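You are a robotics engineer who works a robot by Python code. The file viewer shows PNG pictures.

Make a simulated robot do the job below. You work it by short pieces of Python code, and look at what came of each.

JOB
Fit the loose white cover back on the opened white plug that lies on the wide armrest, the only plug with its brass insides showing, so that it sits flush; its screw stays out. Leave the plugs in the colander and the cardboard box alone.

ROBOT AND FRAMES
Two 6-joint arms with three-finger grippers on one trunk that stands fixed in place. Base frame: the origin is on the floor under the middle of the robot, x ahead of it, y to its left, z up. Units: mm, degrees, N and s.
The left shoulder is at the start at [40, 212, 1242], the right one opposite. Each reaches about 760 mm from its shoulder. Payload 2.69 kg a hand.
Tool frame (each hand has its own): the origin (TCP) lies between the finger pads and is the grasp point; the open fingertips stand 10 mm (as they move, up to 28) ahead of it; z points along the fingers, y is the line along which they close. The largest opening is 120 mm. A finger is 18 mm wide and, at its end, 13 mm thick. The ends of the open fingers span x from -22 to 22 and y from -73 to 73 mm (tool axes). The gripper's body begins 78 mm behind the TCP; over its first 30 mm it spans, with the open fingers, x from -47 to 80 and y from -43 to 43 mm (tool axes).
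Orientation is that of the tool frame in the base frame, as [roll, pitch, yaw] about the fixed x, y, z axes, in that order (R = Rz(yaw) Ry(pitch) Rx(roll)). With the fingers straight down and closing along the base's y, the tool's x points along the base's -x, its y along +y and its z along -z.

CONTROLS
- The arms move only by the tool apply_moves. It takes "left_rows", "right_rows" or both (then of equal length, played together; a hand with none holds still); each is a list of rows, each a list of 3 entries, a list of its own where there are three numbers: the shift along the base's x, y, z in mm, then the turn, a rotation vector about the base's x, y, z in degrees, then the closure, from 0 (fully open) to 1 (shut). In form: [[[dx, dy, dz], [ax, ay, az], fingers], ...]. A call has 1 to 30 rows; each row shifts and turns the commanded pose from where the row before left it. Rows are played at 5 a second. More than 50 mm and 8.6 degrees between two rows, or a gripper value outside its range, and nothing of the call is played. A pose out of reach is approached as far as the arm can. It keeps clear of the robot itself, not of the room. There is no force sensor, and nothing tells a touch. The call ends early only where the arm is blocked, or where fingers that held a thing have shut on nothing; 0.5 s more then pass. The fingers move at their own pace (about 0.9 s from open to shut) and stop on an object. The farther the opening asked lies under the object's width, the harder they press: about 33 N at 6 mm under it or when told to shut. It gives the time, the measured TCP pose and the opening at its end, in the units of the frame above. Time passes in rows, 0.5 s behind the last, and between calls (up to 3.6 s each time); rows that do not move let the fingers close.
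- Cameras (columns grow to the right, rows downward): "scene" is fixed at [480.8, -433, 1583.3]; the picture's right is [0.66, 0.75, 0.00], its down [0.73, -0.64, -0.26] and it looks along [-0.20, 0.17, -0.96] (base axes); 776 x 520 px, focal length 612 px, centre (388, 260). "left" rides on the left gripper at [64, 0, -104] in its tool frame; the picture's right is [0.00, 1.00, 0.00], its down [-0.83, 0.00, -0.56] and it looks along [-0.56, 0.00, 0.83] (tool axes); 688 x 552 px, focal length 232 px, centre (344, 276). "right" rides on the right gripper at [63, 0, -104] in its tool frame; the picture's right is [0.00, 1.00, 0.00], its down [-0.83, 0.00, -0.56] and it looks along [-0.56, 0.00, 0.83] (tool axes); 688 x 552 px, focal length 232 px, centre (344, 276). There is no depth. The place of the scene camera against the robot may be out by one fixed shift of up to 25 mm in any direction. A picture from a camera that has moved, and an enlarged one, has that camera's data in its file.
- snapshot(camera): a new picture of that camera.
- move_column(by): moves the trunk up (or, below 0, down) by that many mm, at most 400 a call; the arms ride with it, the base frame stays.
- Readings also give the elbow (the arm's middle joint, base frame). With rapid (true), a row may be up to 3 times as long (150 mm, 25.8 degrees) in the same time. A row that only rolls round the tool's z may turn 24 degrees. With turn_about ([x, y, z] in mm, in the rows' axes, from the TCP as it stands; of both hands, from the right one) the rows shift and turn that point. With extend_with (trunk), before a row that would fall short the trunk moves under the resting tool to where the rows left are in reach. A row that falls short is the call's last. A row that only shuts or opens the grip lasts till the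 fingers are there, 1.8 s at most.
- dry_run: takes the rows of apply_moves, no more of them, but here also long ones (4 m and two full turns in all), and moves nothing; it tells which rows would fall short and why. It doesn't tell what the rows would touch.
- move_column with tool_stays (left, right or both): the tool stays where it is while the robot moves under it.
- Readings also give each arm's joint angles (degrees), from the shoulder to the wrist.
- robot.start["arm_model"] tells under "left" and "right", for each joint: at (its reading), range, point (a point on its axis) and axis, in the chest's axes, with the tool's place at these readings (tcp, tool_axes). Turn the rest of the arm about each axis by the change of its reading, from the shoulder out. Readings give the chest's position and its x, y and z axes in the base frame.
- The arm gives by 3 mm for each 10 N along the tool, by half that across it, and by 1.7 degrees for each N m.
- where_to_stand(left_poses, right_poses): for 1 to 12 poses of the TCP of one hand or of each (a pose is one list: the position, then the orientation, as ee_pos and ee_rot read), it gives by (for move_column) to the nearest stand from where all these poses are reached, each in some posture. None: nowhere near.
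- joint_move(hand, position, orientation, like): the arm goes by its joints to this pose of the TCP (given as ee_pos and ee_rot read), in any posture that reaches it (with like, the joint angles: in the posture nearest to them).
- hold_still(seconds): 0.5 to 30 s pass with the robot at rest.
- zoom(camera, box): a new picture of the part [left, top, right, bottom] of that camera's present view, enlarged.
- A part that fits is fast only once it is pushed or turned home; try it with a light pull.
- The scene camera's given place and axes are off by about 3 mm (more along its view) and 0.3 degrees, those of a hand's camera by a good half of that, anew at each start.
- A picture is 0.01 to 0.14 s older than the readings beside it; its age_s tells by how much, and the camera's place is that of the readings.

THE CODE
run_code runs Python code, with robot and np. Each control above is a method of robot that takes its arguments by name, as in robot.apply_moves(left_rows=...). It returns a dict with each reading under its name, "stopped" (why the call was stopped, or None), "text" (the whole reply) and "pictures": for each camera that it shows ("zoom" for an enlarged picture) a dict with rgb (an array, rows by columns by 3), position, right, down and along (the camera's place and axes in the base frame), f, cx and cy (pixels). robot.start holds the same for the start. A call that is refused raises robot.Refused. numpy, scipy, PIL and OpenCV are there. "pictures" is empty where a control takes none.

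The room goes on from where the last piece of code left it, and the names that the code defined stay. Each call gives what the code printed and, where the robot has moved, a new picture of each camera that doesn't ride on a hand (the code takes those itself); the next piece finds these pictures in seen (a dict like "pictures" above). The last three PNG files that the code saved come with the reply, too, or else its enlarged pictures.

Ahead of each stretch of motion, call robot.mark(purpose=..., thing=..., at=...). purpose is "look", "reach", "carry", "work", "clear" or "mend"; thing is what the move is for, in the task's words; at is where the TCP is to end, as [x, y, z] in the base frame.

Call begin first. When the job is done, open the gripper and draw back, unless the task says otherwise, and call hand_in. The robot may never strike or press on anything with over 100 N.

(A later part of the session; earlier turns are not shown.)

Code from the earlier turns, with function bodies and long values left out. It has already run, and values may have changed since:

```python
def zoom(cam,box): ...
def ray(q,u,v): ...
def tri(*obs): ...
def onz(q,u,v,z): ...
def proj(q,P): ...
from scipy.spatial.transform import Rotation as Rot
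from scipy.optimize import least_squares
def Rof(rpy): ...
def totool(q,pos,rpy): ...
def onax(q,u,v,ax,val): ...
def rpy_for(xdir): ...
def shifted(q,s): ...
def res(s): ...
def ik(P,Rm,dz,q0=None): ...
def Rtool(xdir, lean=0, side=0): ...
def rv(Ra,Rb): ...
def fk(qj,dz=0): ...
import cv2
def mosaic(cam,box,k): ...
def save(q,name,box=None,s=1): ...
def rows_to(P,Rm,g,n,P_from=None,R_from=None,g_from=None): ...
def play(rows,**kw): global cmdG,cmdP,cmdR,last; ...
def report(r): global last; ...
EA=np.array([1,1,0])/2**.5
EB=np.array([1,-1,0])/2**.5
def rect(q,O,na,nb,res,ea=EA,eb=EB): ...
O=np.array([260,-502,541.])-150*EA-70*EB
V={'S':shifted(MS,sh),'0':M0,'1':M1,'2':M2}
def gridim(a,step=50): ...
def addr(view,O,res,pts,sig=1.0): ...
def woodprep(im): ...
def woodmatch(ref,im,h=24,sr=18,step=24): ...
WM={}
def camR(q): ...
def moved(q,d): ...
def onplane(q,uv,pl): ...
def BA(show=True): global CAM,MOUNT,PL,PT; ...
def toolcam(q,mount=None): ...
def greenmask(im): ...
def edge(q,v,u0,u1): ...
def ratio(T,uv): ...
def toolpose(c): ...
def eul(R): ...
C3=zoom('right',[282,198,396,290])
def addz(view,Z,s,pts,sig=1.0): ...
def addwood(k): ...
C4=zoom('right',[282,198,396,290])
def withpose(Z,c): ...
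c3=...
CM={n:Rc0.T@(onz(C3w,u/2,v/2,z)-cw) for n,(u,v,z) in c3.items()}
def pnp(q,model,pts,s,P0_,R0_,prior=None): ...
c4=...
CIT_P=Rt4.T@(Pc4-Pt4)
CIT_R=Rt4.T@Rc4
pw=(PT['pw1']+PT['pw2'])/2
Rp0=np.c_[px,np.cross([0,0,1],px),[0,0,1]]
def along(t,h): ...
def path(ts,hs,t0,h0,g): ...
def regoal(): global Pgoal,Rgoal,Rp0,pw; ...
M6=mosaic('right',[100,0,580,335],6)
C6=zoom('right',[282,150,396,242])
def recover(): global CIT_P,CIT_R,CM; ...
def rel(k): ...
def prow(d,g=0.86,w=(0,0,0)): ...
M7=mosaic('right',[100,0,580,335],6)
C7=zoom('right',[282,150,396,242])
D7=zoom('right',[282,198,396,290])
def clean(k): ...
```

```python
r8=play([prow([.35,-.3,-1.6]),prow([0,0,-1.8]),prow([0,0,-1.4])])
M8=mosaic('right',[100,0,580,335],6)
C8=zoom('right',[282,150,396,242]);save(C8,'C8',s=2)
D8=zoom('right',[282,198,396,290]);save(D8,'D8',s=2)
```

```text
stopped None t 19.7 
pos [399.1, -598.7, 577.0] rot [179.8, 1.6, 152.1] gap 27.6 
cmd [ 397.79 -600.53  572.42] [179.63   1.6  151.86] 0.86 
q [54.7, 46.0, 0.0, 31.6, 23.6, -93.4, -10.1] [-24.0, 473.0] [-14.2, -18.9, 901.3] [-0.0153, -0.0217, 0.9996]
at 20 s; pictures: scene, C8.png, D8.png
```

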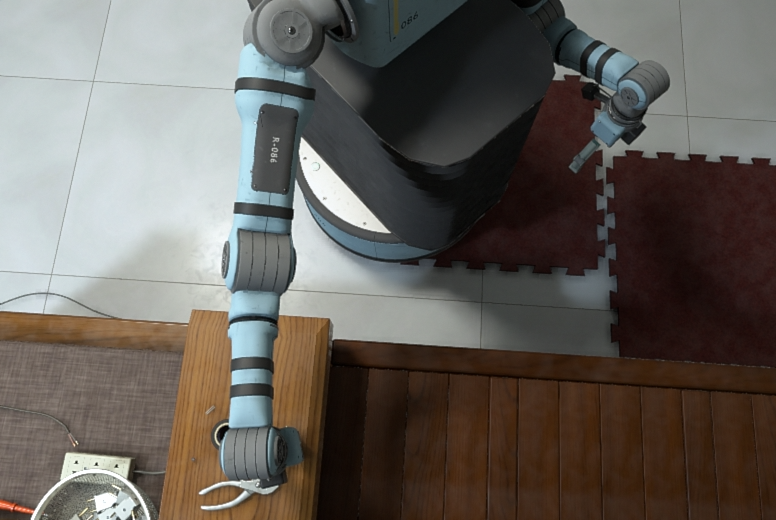

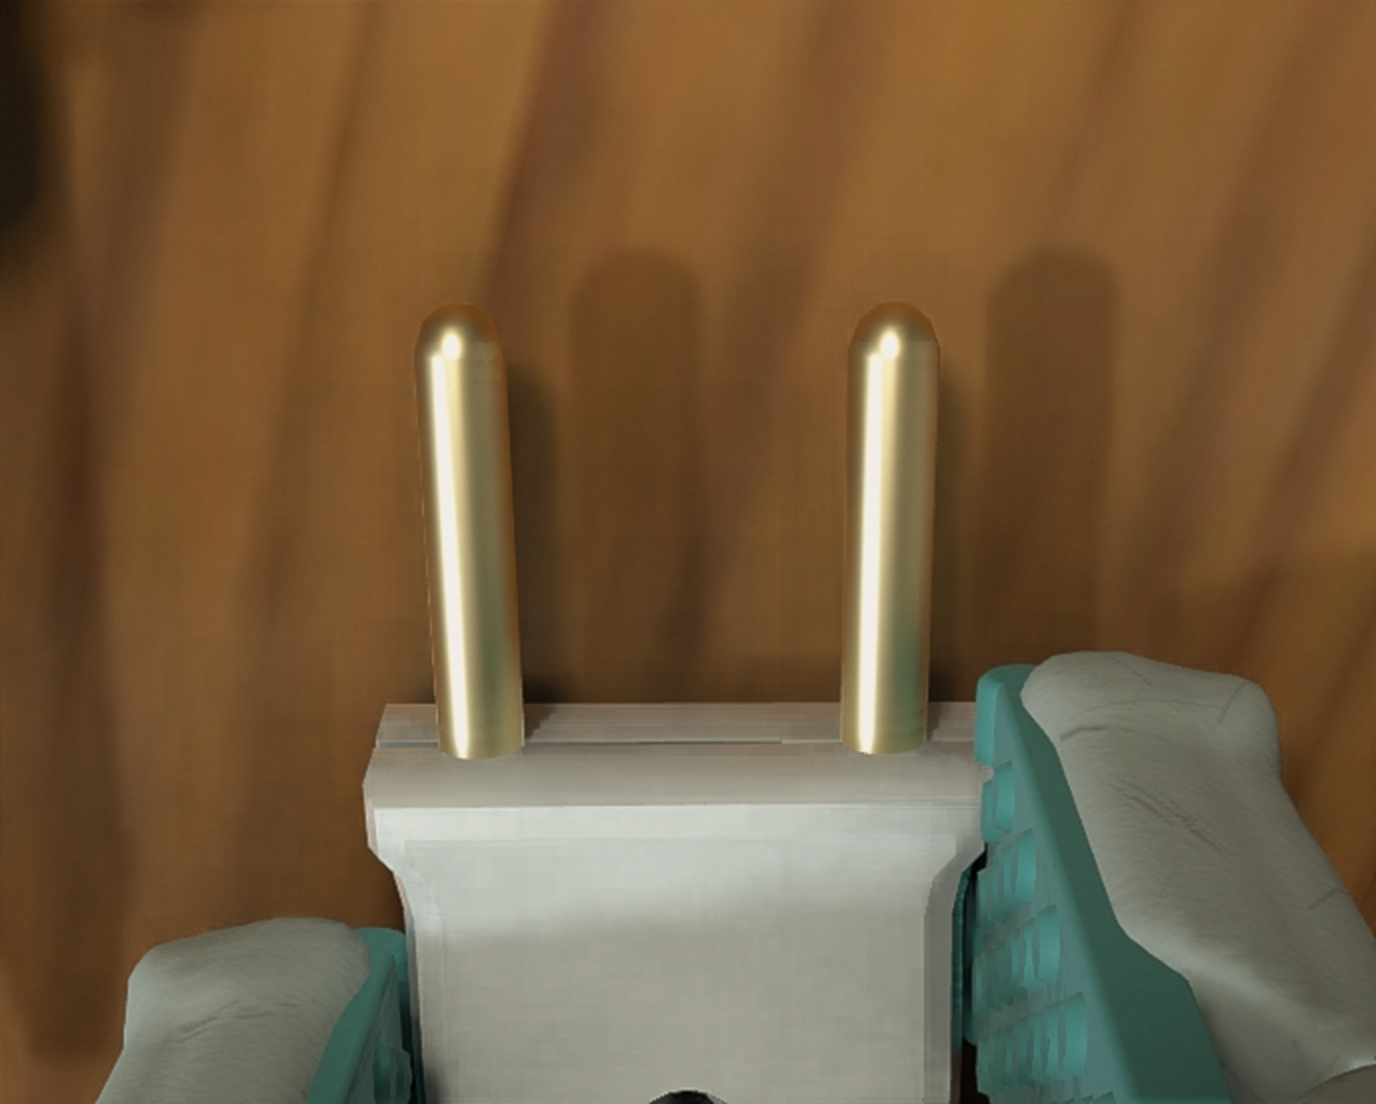

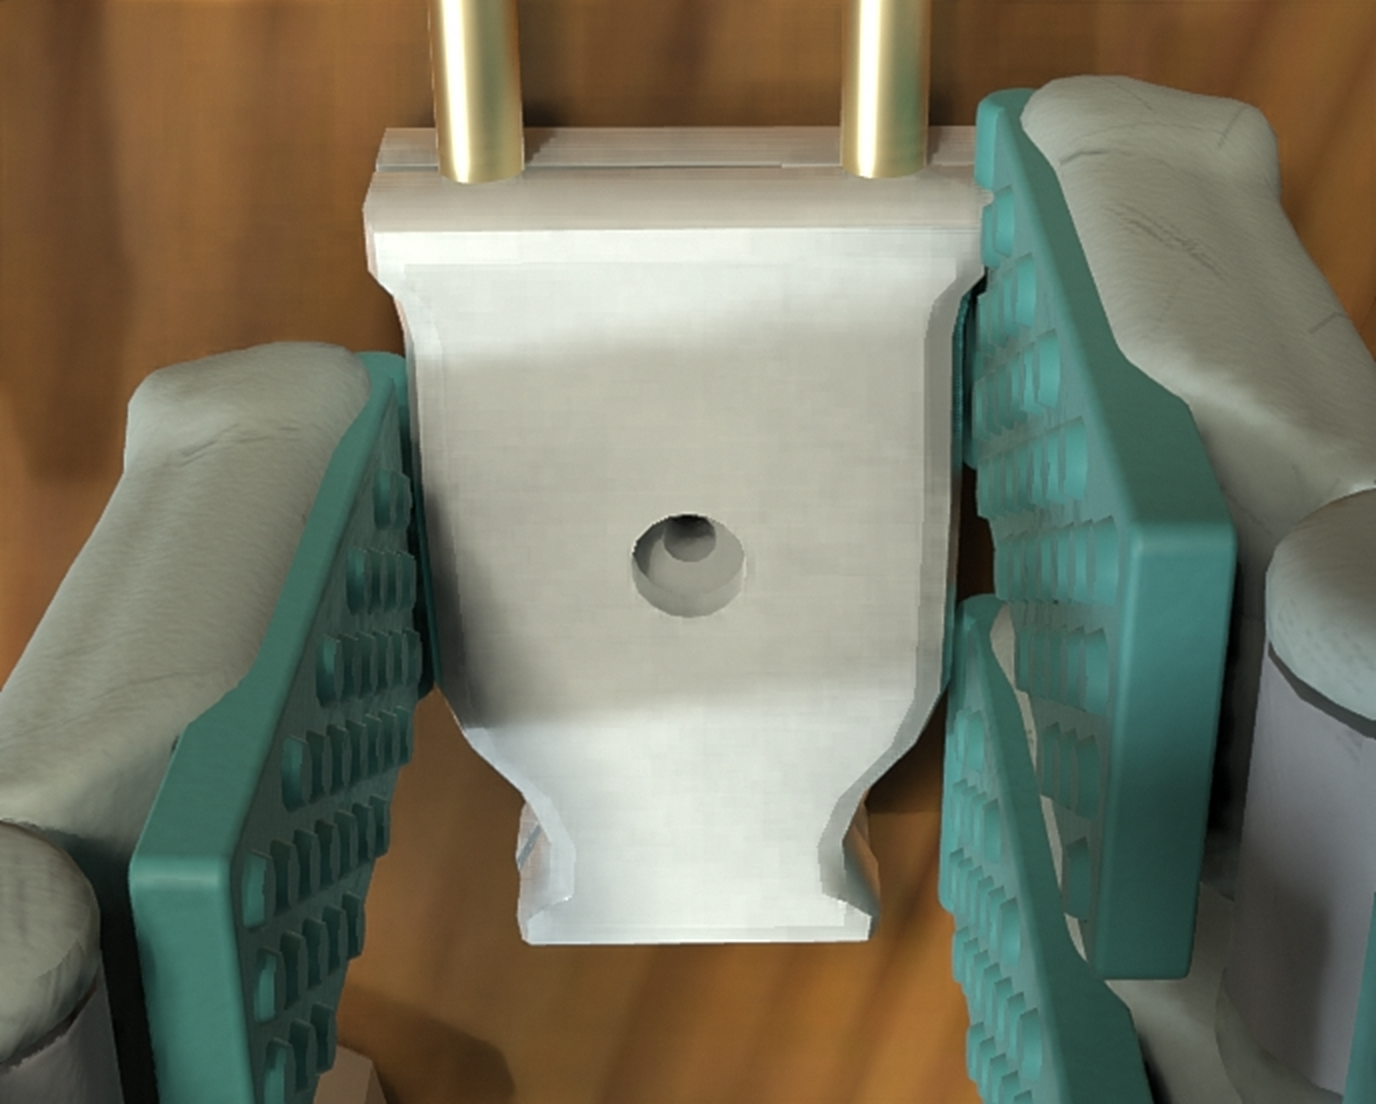

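```python
REF=rect(withpose(M7,CAM['7']),O,500,700,0.5)
def locate(M,k):
    q=moved(M,MOUNT)
    w=woodmatch(REF,rect(q,O,500,700,0.5),h=18,sr=12,step=12)
    u0=proj(CAM['7'],O+w[:,0:1]*.5*EA+w[:,1:2]*.5*EB);X=onplane(CAM['7'],u0,PL);u=proj(q,O+w[:,2:3]*.5*EA+w[:,3:4]*.5*EB)
    def f(d):
        e=onplane(moved(q,d),u,PL)-X;return np.r_[e@EA/.03,e@EB/.15,d/[1,1,1,.2,.2,.2]]
    s=least_squares(f,np.zeros(6),loss='soft_l1');s=least_squares(f,s.x,loss='cauchy')
    CAM[k]=moved(q,s.x);print(k,len(w),s.x,np.median(np.abs(s.fun)).round(2))
locate(M8,'8');Pt,Rt=rel('8')
PMOD={n:Rp0.T@(PT[n]-pw) for n in ('pw1','pw2','pn1','pn2','pwb1','pwb2')}
C8w=withpose(C8,CAM['8']);D8w=withpose(D8,CAM['8'])
for n in PMOD: print(n,2*proj(C8w,PT[n]),2*proj(D8w,PT[n]))
save(D8,'D8a',box=(170,45,510,135),s=4);save(D8,'D8b',box=(235,370,465,490),s=6)
```

```text
8 130 [-0.32  0.64  1.44  0.01 -0.   -0.2 ] 0.64
cover in plug frame: wide end [-0.11 -0.16  0.12] hole [-0.19 -0.02  0.32] rot [0.05 0.06 0.18]
pw1 [378.39 747.9 ] [378.39 171.9 ]
pw2 [990.72 740.11] [990.72 164.11]
pn1 [ 531.16 1462.93] [531.16 886.93]
pn2 [ 874.47 1457.91] [874.47 881.91]
pwb1 [388.26 709.98] [388.26 133.98]
pwb2 [985.42 702.2 ] [985.42 126.2 ]
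at 20 s; pictures: D8a.png, D8b.png
```

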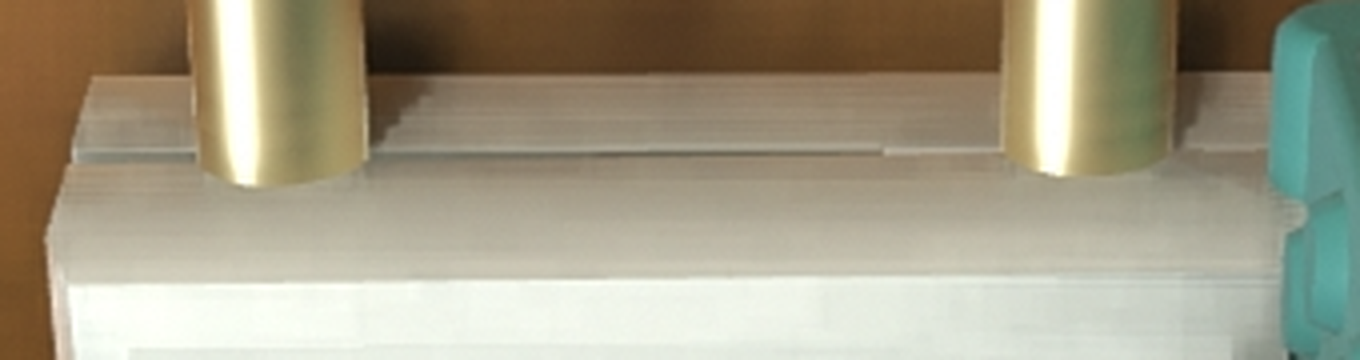

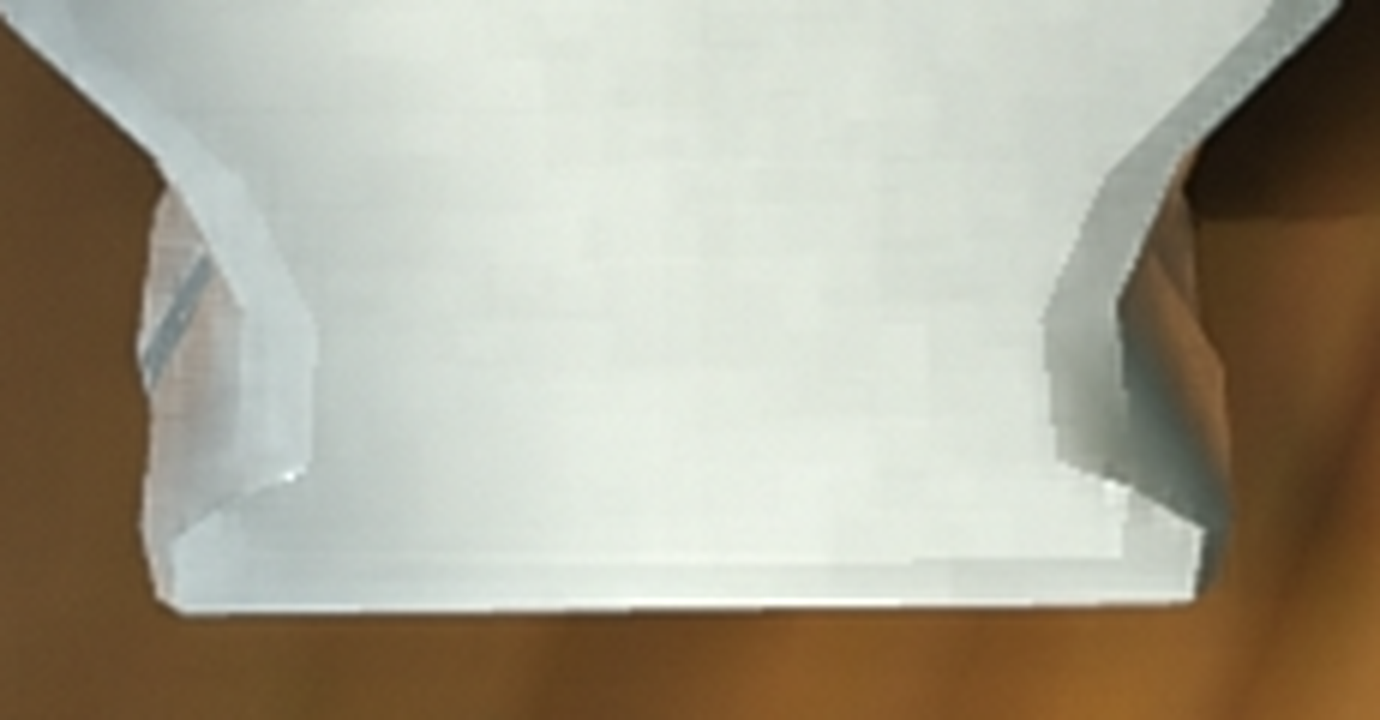

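```python
robot.mark(purpose='work',thing='white cover on the opened white plug',at=[399,-599,576])
r9=play([prow([0,0,0],w=(0,0,-.6)),prow([0,0,-1.5]),prow([0,0,-2.5]),prow([0,0,-2]),prow([0,0,0])])
M9=mosaic('right',[100,0,580,335],6)
C9=zoom('right',[282,150,396,242])
D9=zoom('right',[282,198,396,290]);save(D9,'D9',s=2)
save(D9,'D9a',box=(170,45,510,135),s=4);save(D9,'D9b',box=(235,370,465,490),s=6)
locate(M9,'9');Pt,Rt=rel('9')
```

```text
stopped None t 20.7 
pos [398.4, -598.0, 574.9] rot [-180.0, 1.8, 151.3] gap 27.6 
cmd [ 397.79 -600.53  566.42] [179.63   1.6  151.26] 0.86 
q [56.3, 45.6, 0.0, 28.4, 22.3, -91.4, -10.2] [-24.0, 473.0] [-15.6, -15.2, 901.8] [-0.0175, -0.018, 0.9997]
9 128 [-0.05 -0.34 -0.24  0.03  0.03 -0.13] 0.55
cover in plug frame: wide end [-0.06  0.56 -0.5 ] hole [-0.14  0.4  -0.2 ] rot [-0.1  -0.27 -0.79]
at 21 s; pictures: scene, D9.png, D9a.png, D9b.png
```

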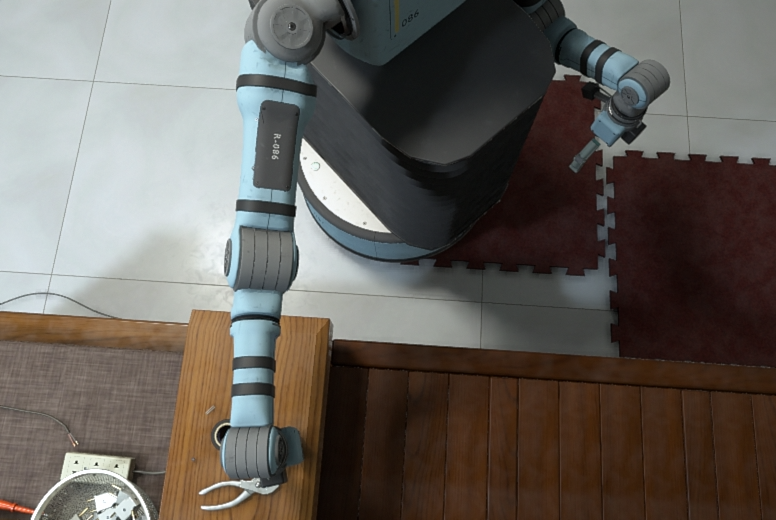

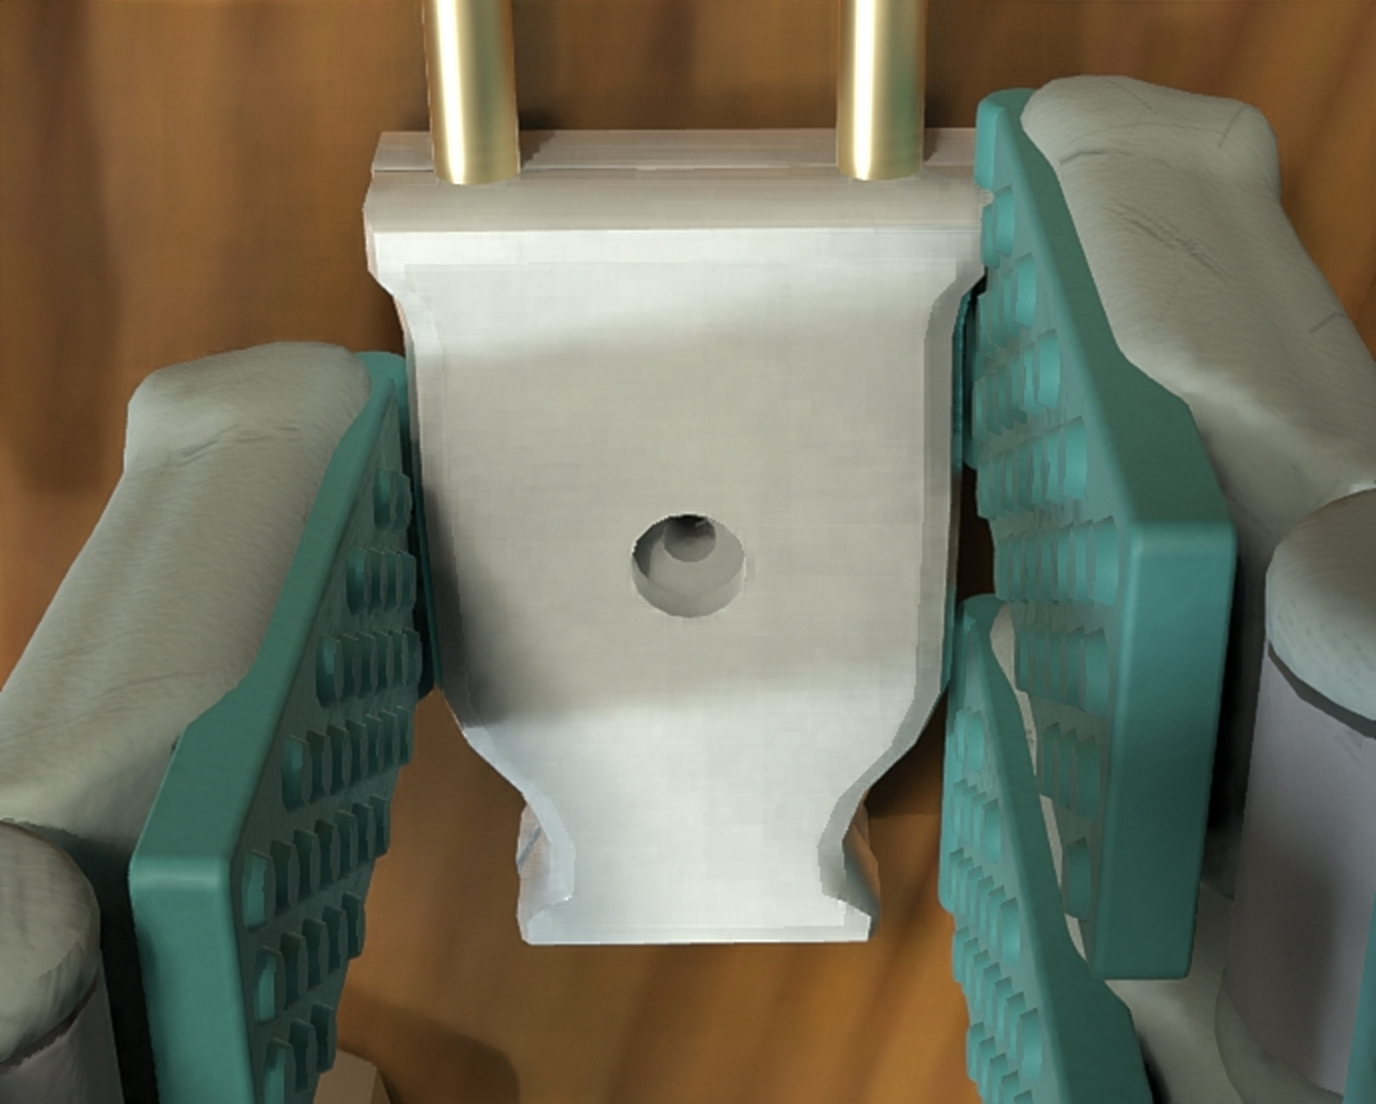

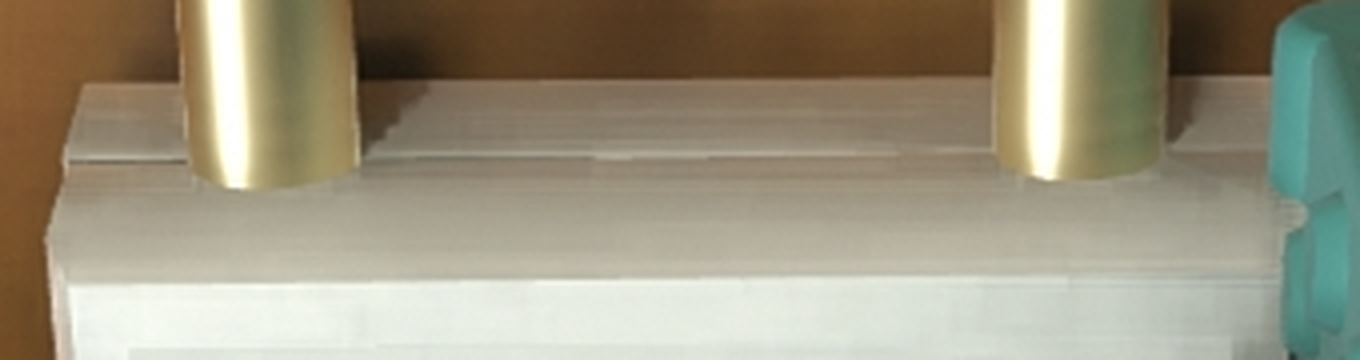

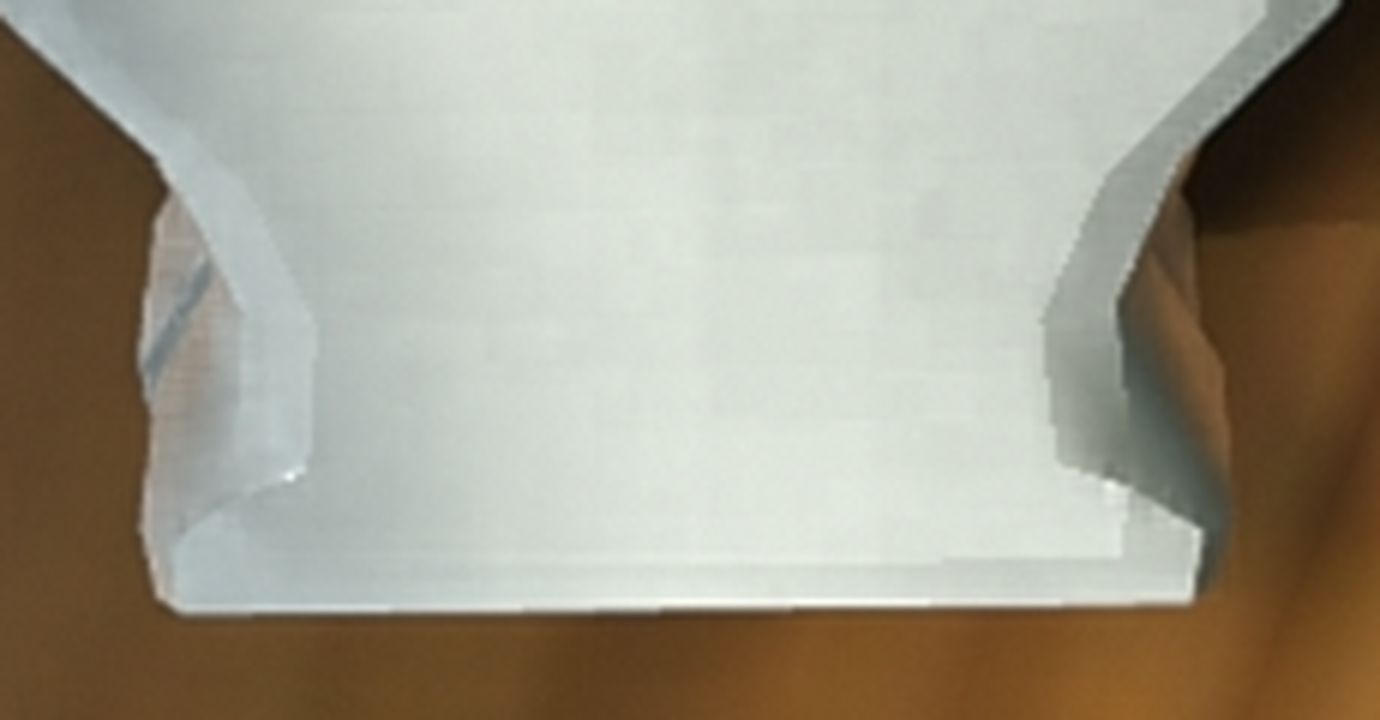

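```python
robot.mark(purpose='work',thing='white cover on the plug (light pull)',at=[399,-599,579])
r10=play([prow([0,0,3.5]),prow([0,0,4]),prow([0,0,2.7])])
M10=mosaic('right',[100,0,580,335],6)
C10=zoom('right',[282,150,396,242]);save(C10,'C10',s=1.5)
D10=zoom('right',[282,198,396,290])
save(D10,'D10a',box=(170,45,510,135),s=4);save(D10,'D10b',box=(235,370,465,490),s=6)
locate(M10,'10');Pt,Rt=rel('10')
```

```text
stopped None t 21.8 
pos [399.0, -599.8, 579.0] rot [179.9, 1.1, 151.1] gap 27.6 
cmd [ 397.79 -600.53  576.62] [179.63   1.6  151.26] 0.86 
q [55.7, 45.8, 0.0, 31.0, 22.7, -93.8, -9.5] [-24.0, 473.0] [-12.7, -19.8, 902.1] [-0.015, -0.0222, 0.9996]
10 131 [-0.59  0.08 -0.05  0.    0.02 -0.02] 0.55
cover in plug frame: wide end [ 0.07 -0.46  2.72] hole [-0.02 -0.61  2.81] rot [-0.05  0.41 -0.75]
at 22 s; pictures: scene, C10.png, D10a.png, D10b.png
```

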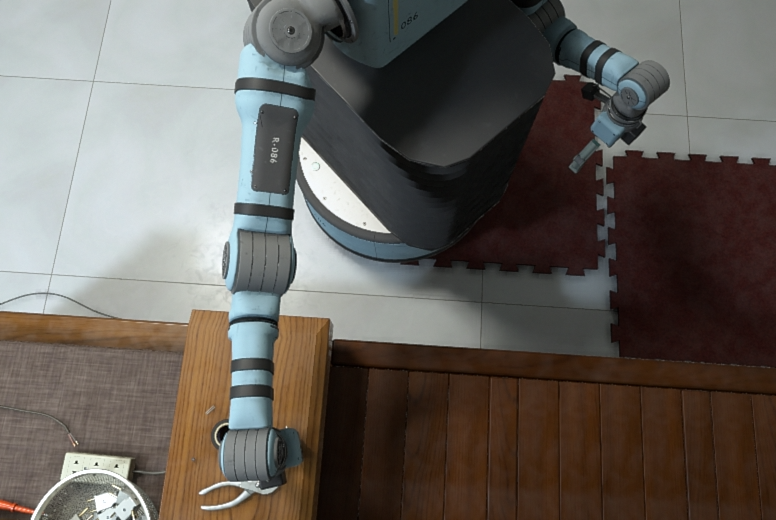

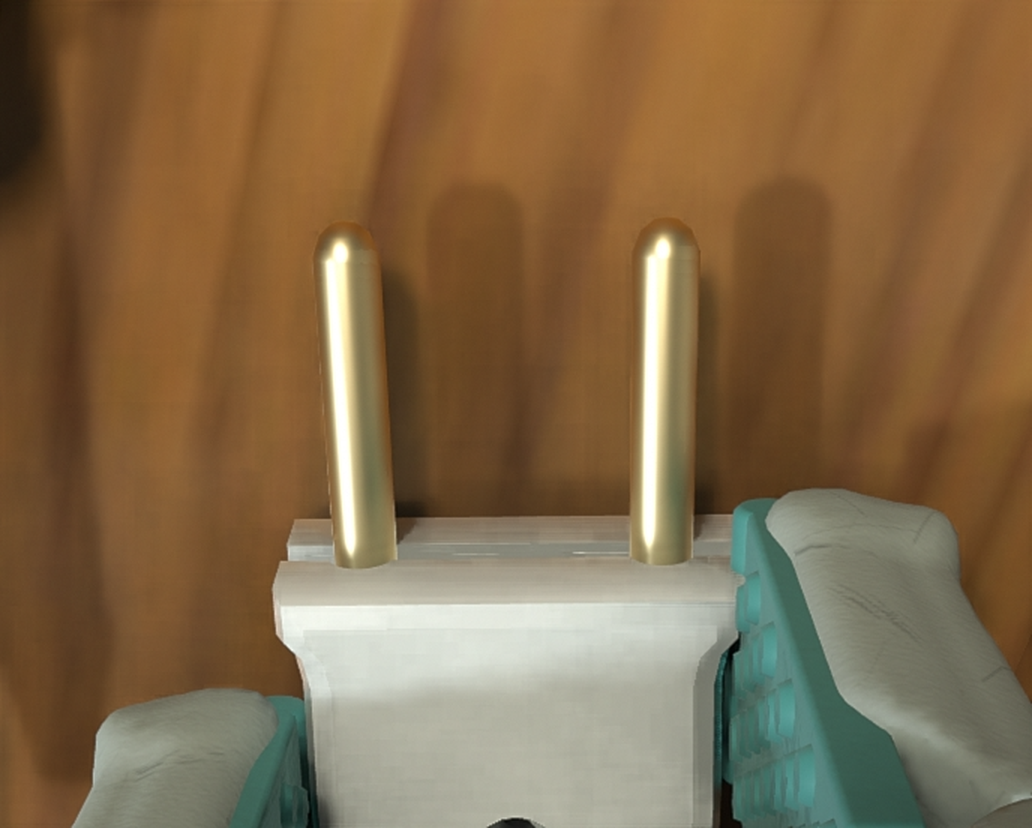

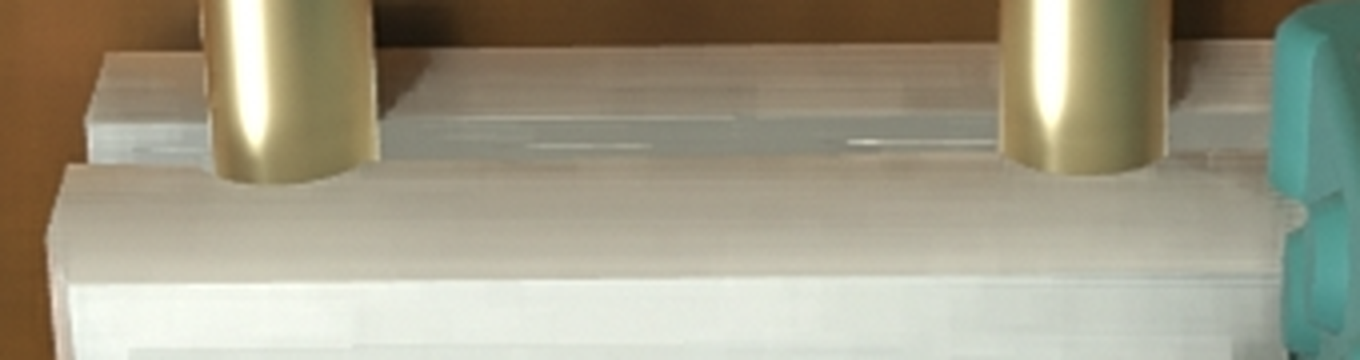

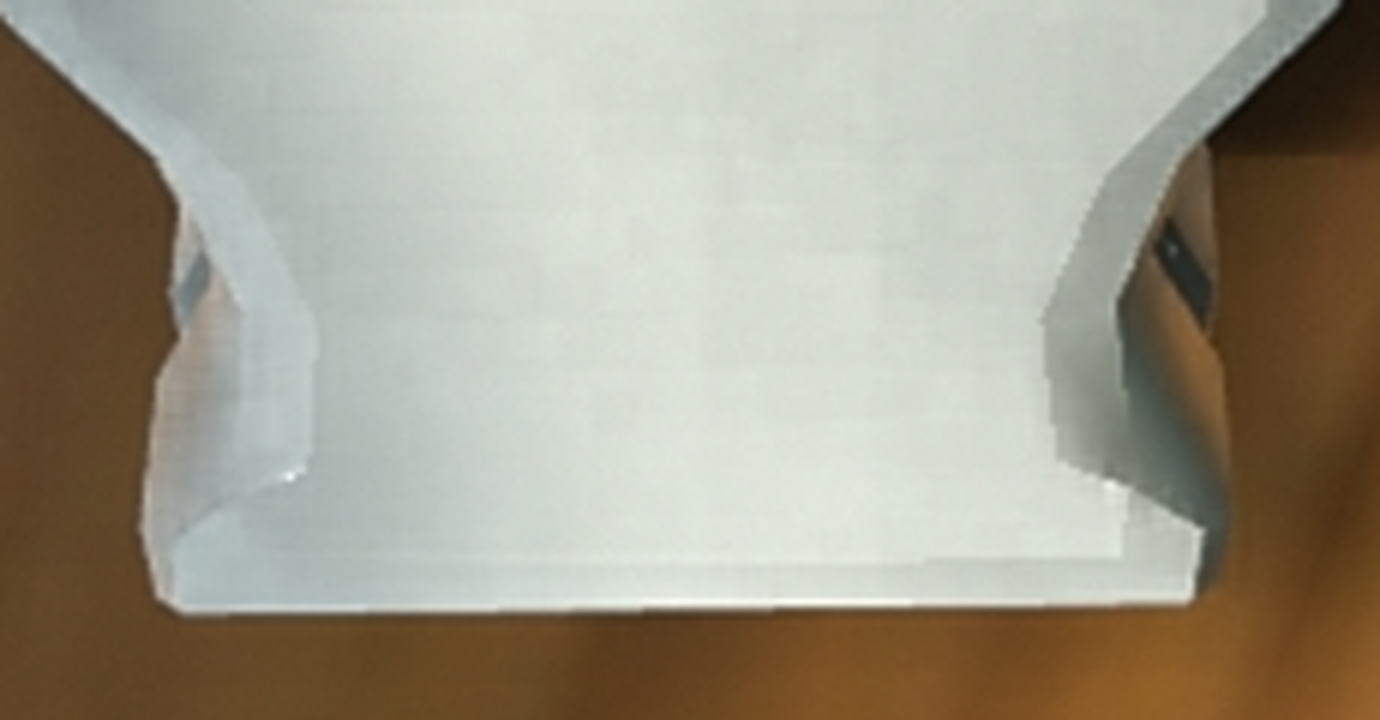

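```python
def pinpose(Z,k,zoff=0):
    # rectify at rim height in the plug's first frame, find pins' highlight-free outline by matching against view 7
    def R_(Z,k):
        return rect(withpose(Z,CAM[k]),pw+Rp0@np.array([-23,-15,zoff]),600,480,0.05,ea=Rp0[:,1],eb=Rp0[:,0])
    a,b=R_(C7,'7'),R_(Z,k)
    g=lambda im:cv2.GaussianBlur(im[...,2].astype(np.float32)+im[...,1],(0,0),1.5)
    out=[]
    for cx_,cy_,hx,hy in ((110,80,50,50),(490,80,50,50),(110,340,50,30),(490,340,50,30)):
        c=cv2.matchTemplate(g(b)[cy_-hy-25:cy_+hy+25,cx_-hx-30:cx_+hx+30],g(a)[cy_-hy:cy_+hy,cx_-hx:cx_+hx],cv2.TM_CCOEFF_NORMED)
        j,i=np.unravel_index(c.argmax(),c.shape);out.append(((j-25)*.05,(i-30)*.05,c.max()))
    print(k,np.array(out).ravel());return b
b=[pinpose(Z,k) for Z,k in ((C6,'6'),(C7,'7'),(C8,'8'),(C9,'9'),(C10,'10'))]
D10w=withpose(D10,CAM['10']);D7w=withpose(D7,CAM['7'])
print(Rp0.T@(onz(D10w,191.5,75.5,pw[2])-pw),Rp0.T@(onz(D10w,235+170/6,370+292/6,pw[2])-pw),Rp0.T@(onz(D10w,235+1216/6,370+288/6,pw[2])-pw))
```

```text
6 [ 0.    0.    1.    0.    0.    1.    0.2   0.    1.   -0.25  0.    1.  ]
7 [0. 0. 1. 0. 0. 1. 0. 0. 1. 0. 0. 1.]
8 [-0.2   0.05  1.    0.    0.05  1.   -0.15 -0.05  1.   -0.3  -0.05  1.  ]
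9 [-0.35  0.85  1.    0.1   0.75  1.   -0.8   0.6   1.   -0.65  0.55  1.  ]
10 [ 0.   -0.1   1.    0.3  -0.1   1.   -0.75 -0.25  1.    0.65 -0.3   1.  ]
[ -0.15 -14.84   0.  ] [ 39.18 -10.81   0.  ] [39.62  8.74  0.  ]
at 22 s; pictures: none, as the robot has not moved
```

```python
robot.mark(purpose='work',thing='white cover on the opened white plug',at=[399,-599,576])
r11=play([prow([0,0,3]),prow([0,0,3],w=(0,0,-.15)),prow([0,0,0]),prow([0,0,-4]),prow([0,0,-3.5]),prow([0,0,-2.5])])
M11=mosaic('right',[100,0,580,335],6)
C11=zoom('right',[282,150,396,242])
D11=zoom('right',[282,198,396,290]);save(D11,'D11')
save(D11,'D11a',box=(170,45,510,135),s=4);save(D11,'D11b',box=(235,370,465,490),s=6)
locate(M11,'11');Pt,Rt=rel('11')
```

```text
stopped None t 23.3 
pos [397.4, -598.5, 575.6] rot [180.0, 1.5, 151.1] gap 27.6 
cmd [ 397.79 -600.53  572.62] [179.63   1.6  151.11] 0.86 
q [55.0, 45.8, 0.0, 31.3, 23.1, -93.2, -9.2] [-24.0, 473.0] [-14.0, -18.2, 901.9] [-0.0152, -0.0214, 0.9997]
11 130 [ 0.2  -0.66 -0.13  0.02 -0.04 -0.08] 0.49
cover in plug frame: wide end [0.07 0.21 0.22] hole [-0.02  0.03  0.4 ] rot [-0.11  0.11 -0.85]
at 23 s; pictures: scene, D11.png, D11a.png, D11b.png
```

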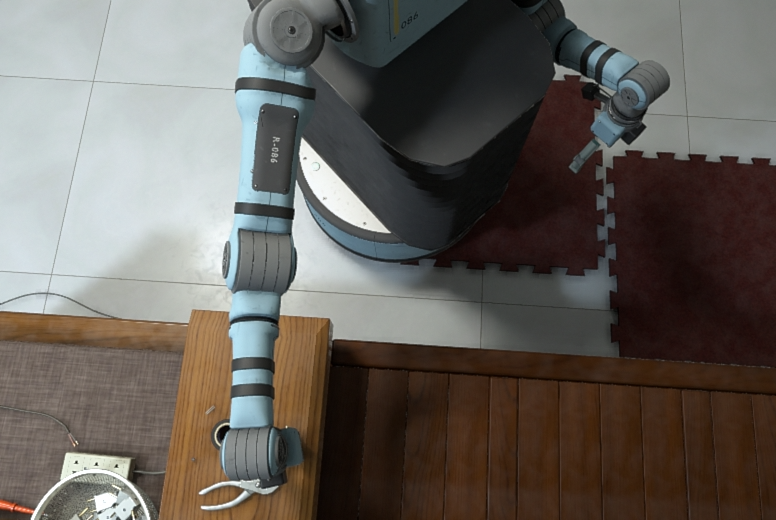

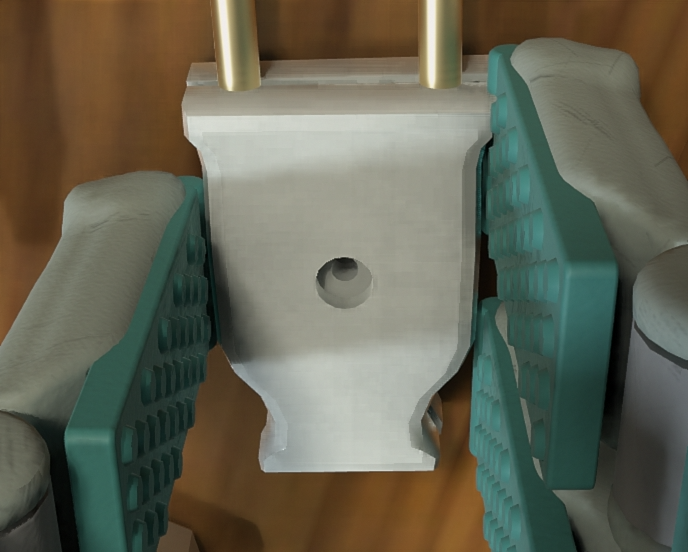

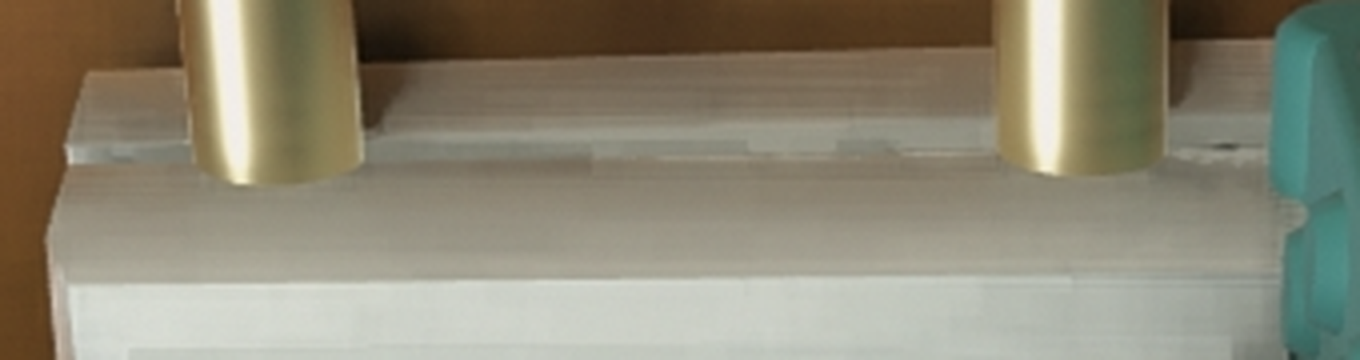

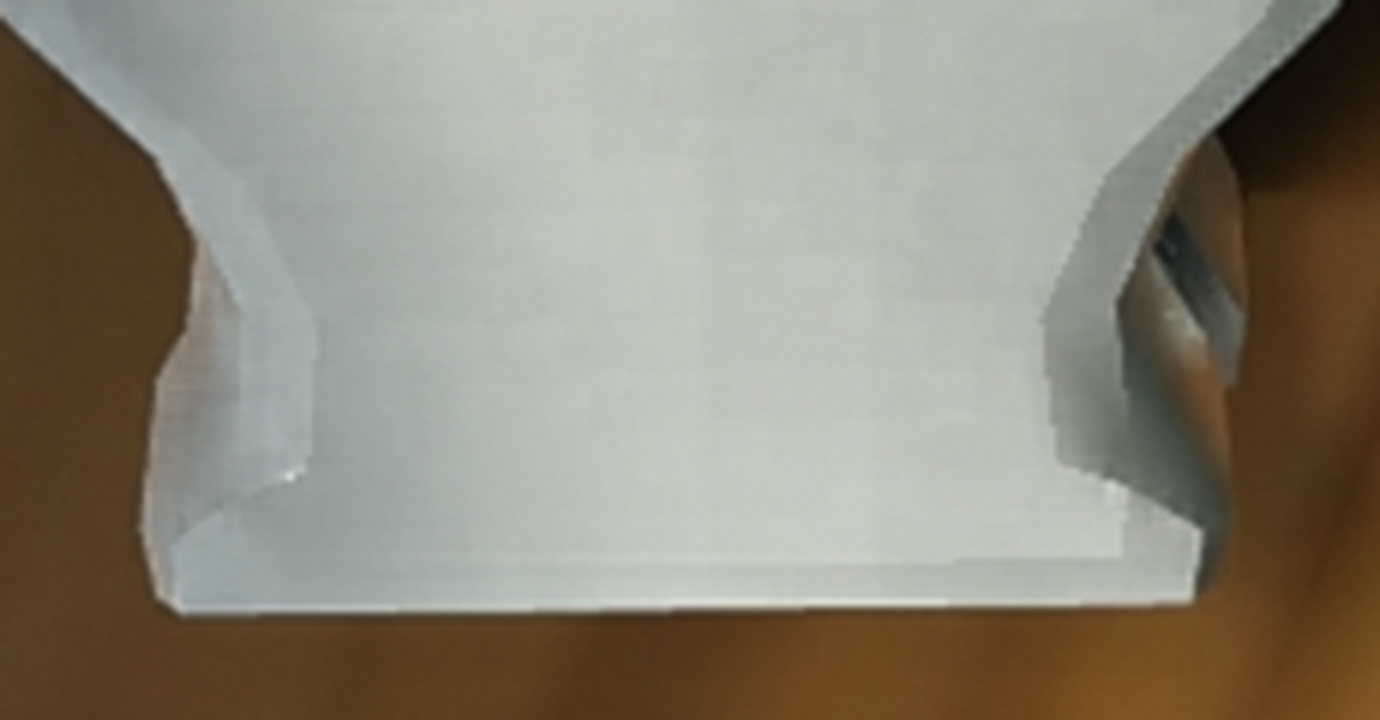

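```python
r12=play([prow([0,0,-2]),prow([0,-.2,-3]),prow([0,-.2,-3]),prow([0,-.2,-2.5]),prow([0,-.1,-1.5]),prow([0,0,0]),prow([0,0,0])])
M12=mosaic('right',[100,0,580,335],6)
C12=zoom('right',[282,150,396,242])
D12=zoom('right',[282,198,396,290]);save(D12,'D12',s=2)
save(D12,'D12a',box=(170,45,510,135),s=4);save(D12,'D12b',box=(235,370,465,490),s=6)
locate(M12,'12');Pt,Rt=rel('12')
```

```text
stopped None t 24.8 
pos [397.9, -598.5, 575.0] rot [180.0, 1.9, 151.1] gap 27.6 
cmd [ 397.47 -601.15  560.62] [179.63   1.6  151.11] 0.86 
q [58.1, 45.4, 0.0, 24.9, 21.1, -89.6, -11.3] [-24.0, 473.0] [-17.1, -14.2, 902.0] [-0.0191, -0.0151, 0.9997]
12 131 [ 0.78  0.05 -0.26  0.03 -0.04 -0.03] 0.49
cover in plug frame: wide end [-0.65 -0.01 -0.93] hole [-0.74 -0.2  -0.63] rot [-0.07 -0.29 -0.87]
at 25 s; pictures: scene, D12.png, D12a.png, D12b.png
```

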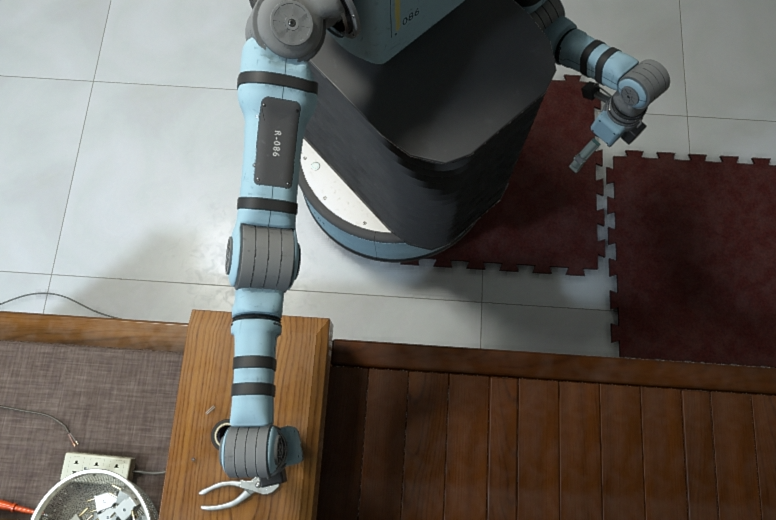

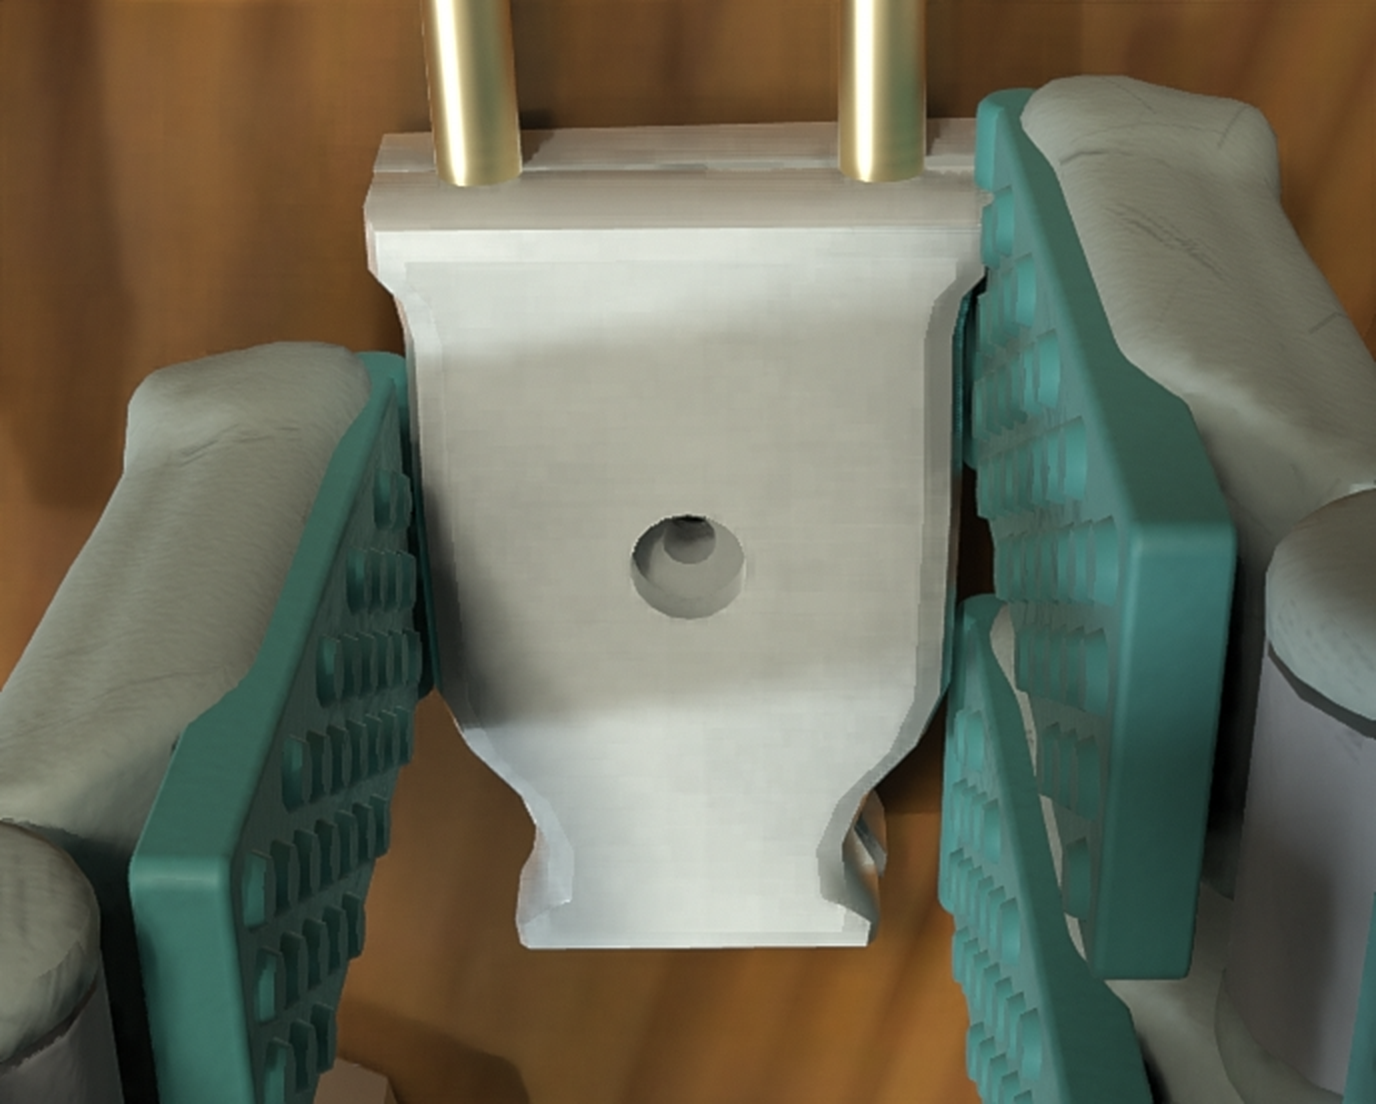

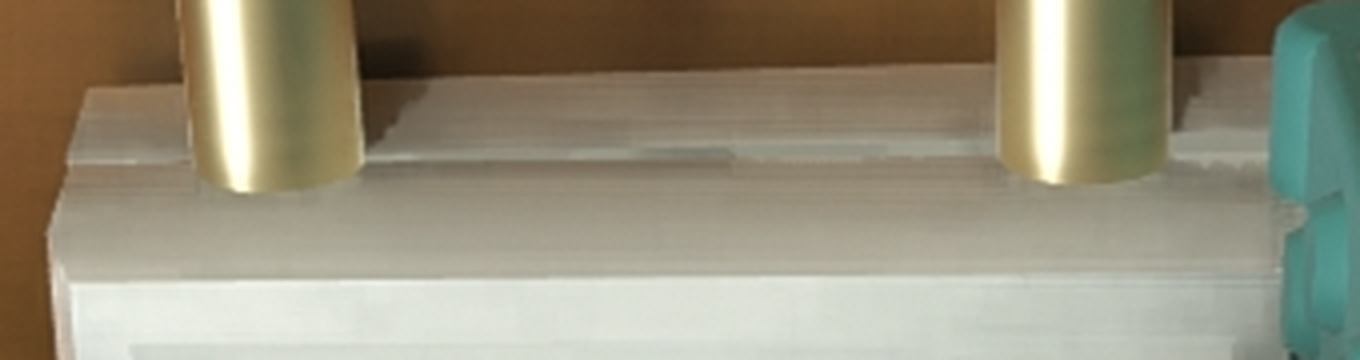

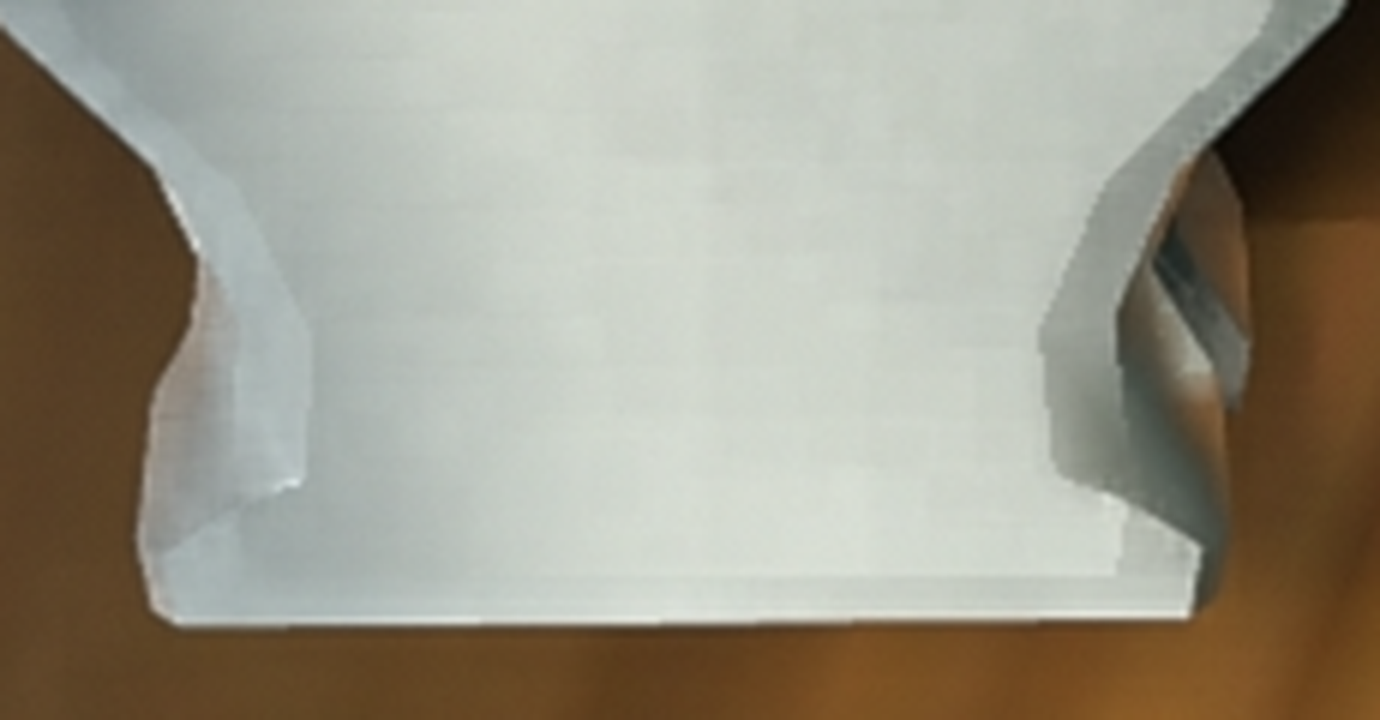

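```python
robot.mark(purpose='work',thing='white cover on the plug (light pull)',at=[399,-599,578])
r13=play([prow([0,.2,3]),prow([0,.3,4.5]),prow([0,.2,4]),prow([0,.1,2]),prow([0,0,1.8])])
M13=mosaic('right',[100,0,580,335],6)
C13=zoom('right',[282,150,396,242]);save(C13,'C13',s=2)
D13=zoom('right',[282,198,396,290])
save(D13,'D13a',box=(170,45,510,135),s=4);save(D13,'D13b',box=(235,370,465,490),s=6)
locate(M13,'13');Pt,Rt=rel('13');_=pinpose(C13,'13')
```

```text
stopped None t 26.3 
pos [400.1, -599.1, 578.3] rot [180.0, 1.4, 151.1] gap 27.6 
cmd [ 397.84 -600.44  575.92] [179.63   1.6  151.11] 0.86 
q [56.1, 45.7, 0.0, 30.1, 22.4, -93.1, -9.6] [-24.0, 473.0] [-12.3, -18.8, 901.7] [-0.015, -0.0219, 0.9996]
13 127 [ 0.7  -0.67  0.9  -0.03  0.04 -0.07] 0.68
cover in plug frame: wide end [1.01 0.02 2.05] hole [ 0.92 -0.15  2.19] rot [-0.07  0.24 -0.81]
13 [ 0.4  -0.25  1.    0.7  -0.3   1.   -1.1  -0.4   1.    0.4  -0.45  1.  ]
at 26 s; pictures: scene, C13.png, D13a.png, D13b.png
```

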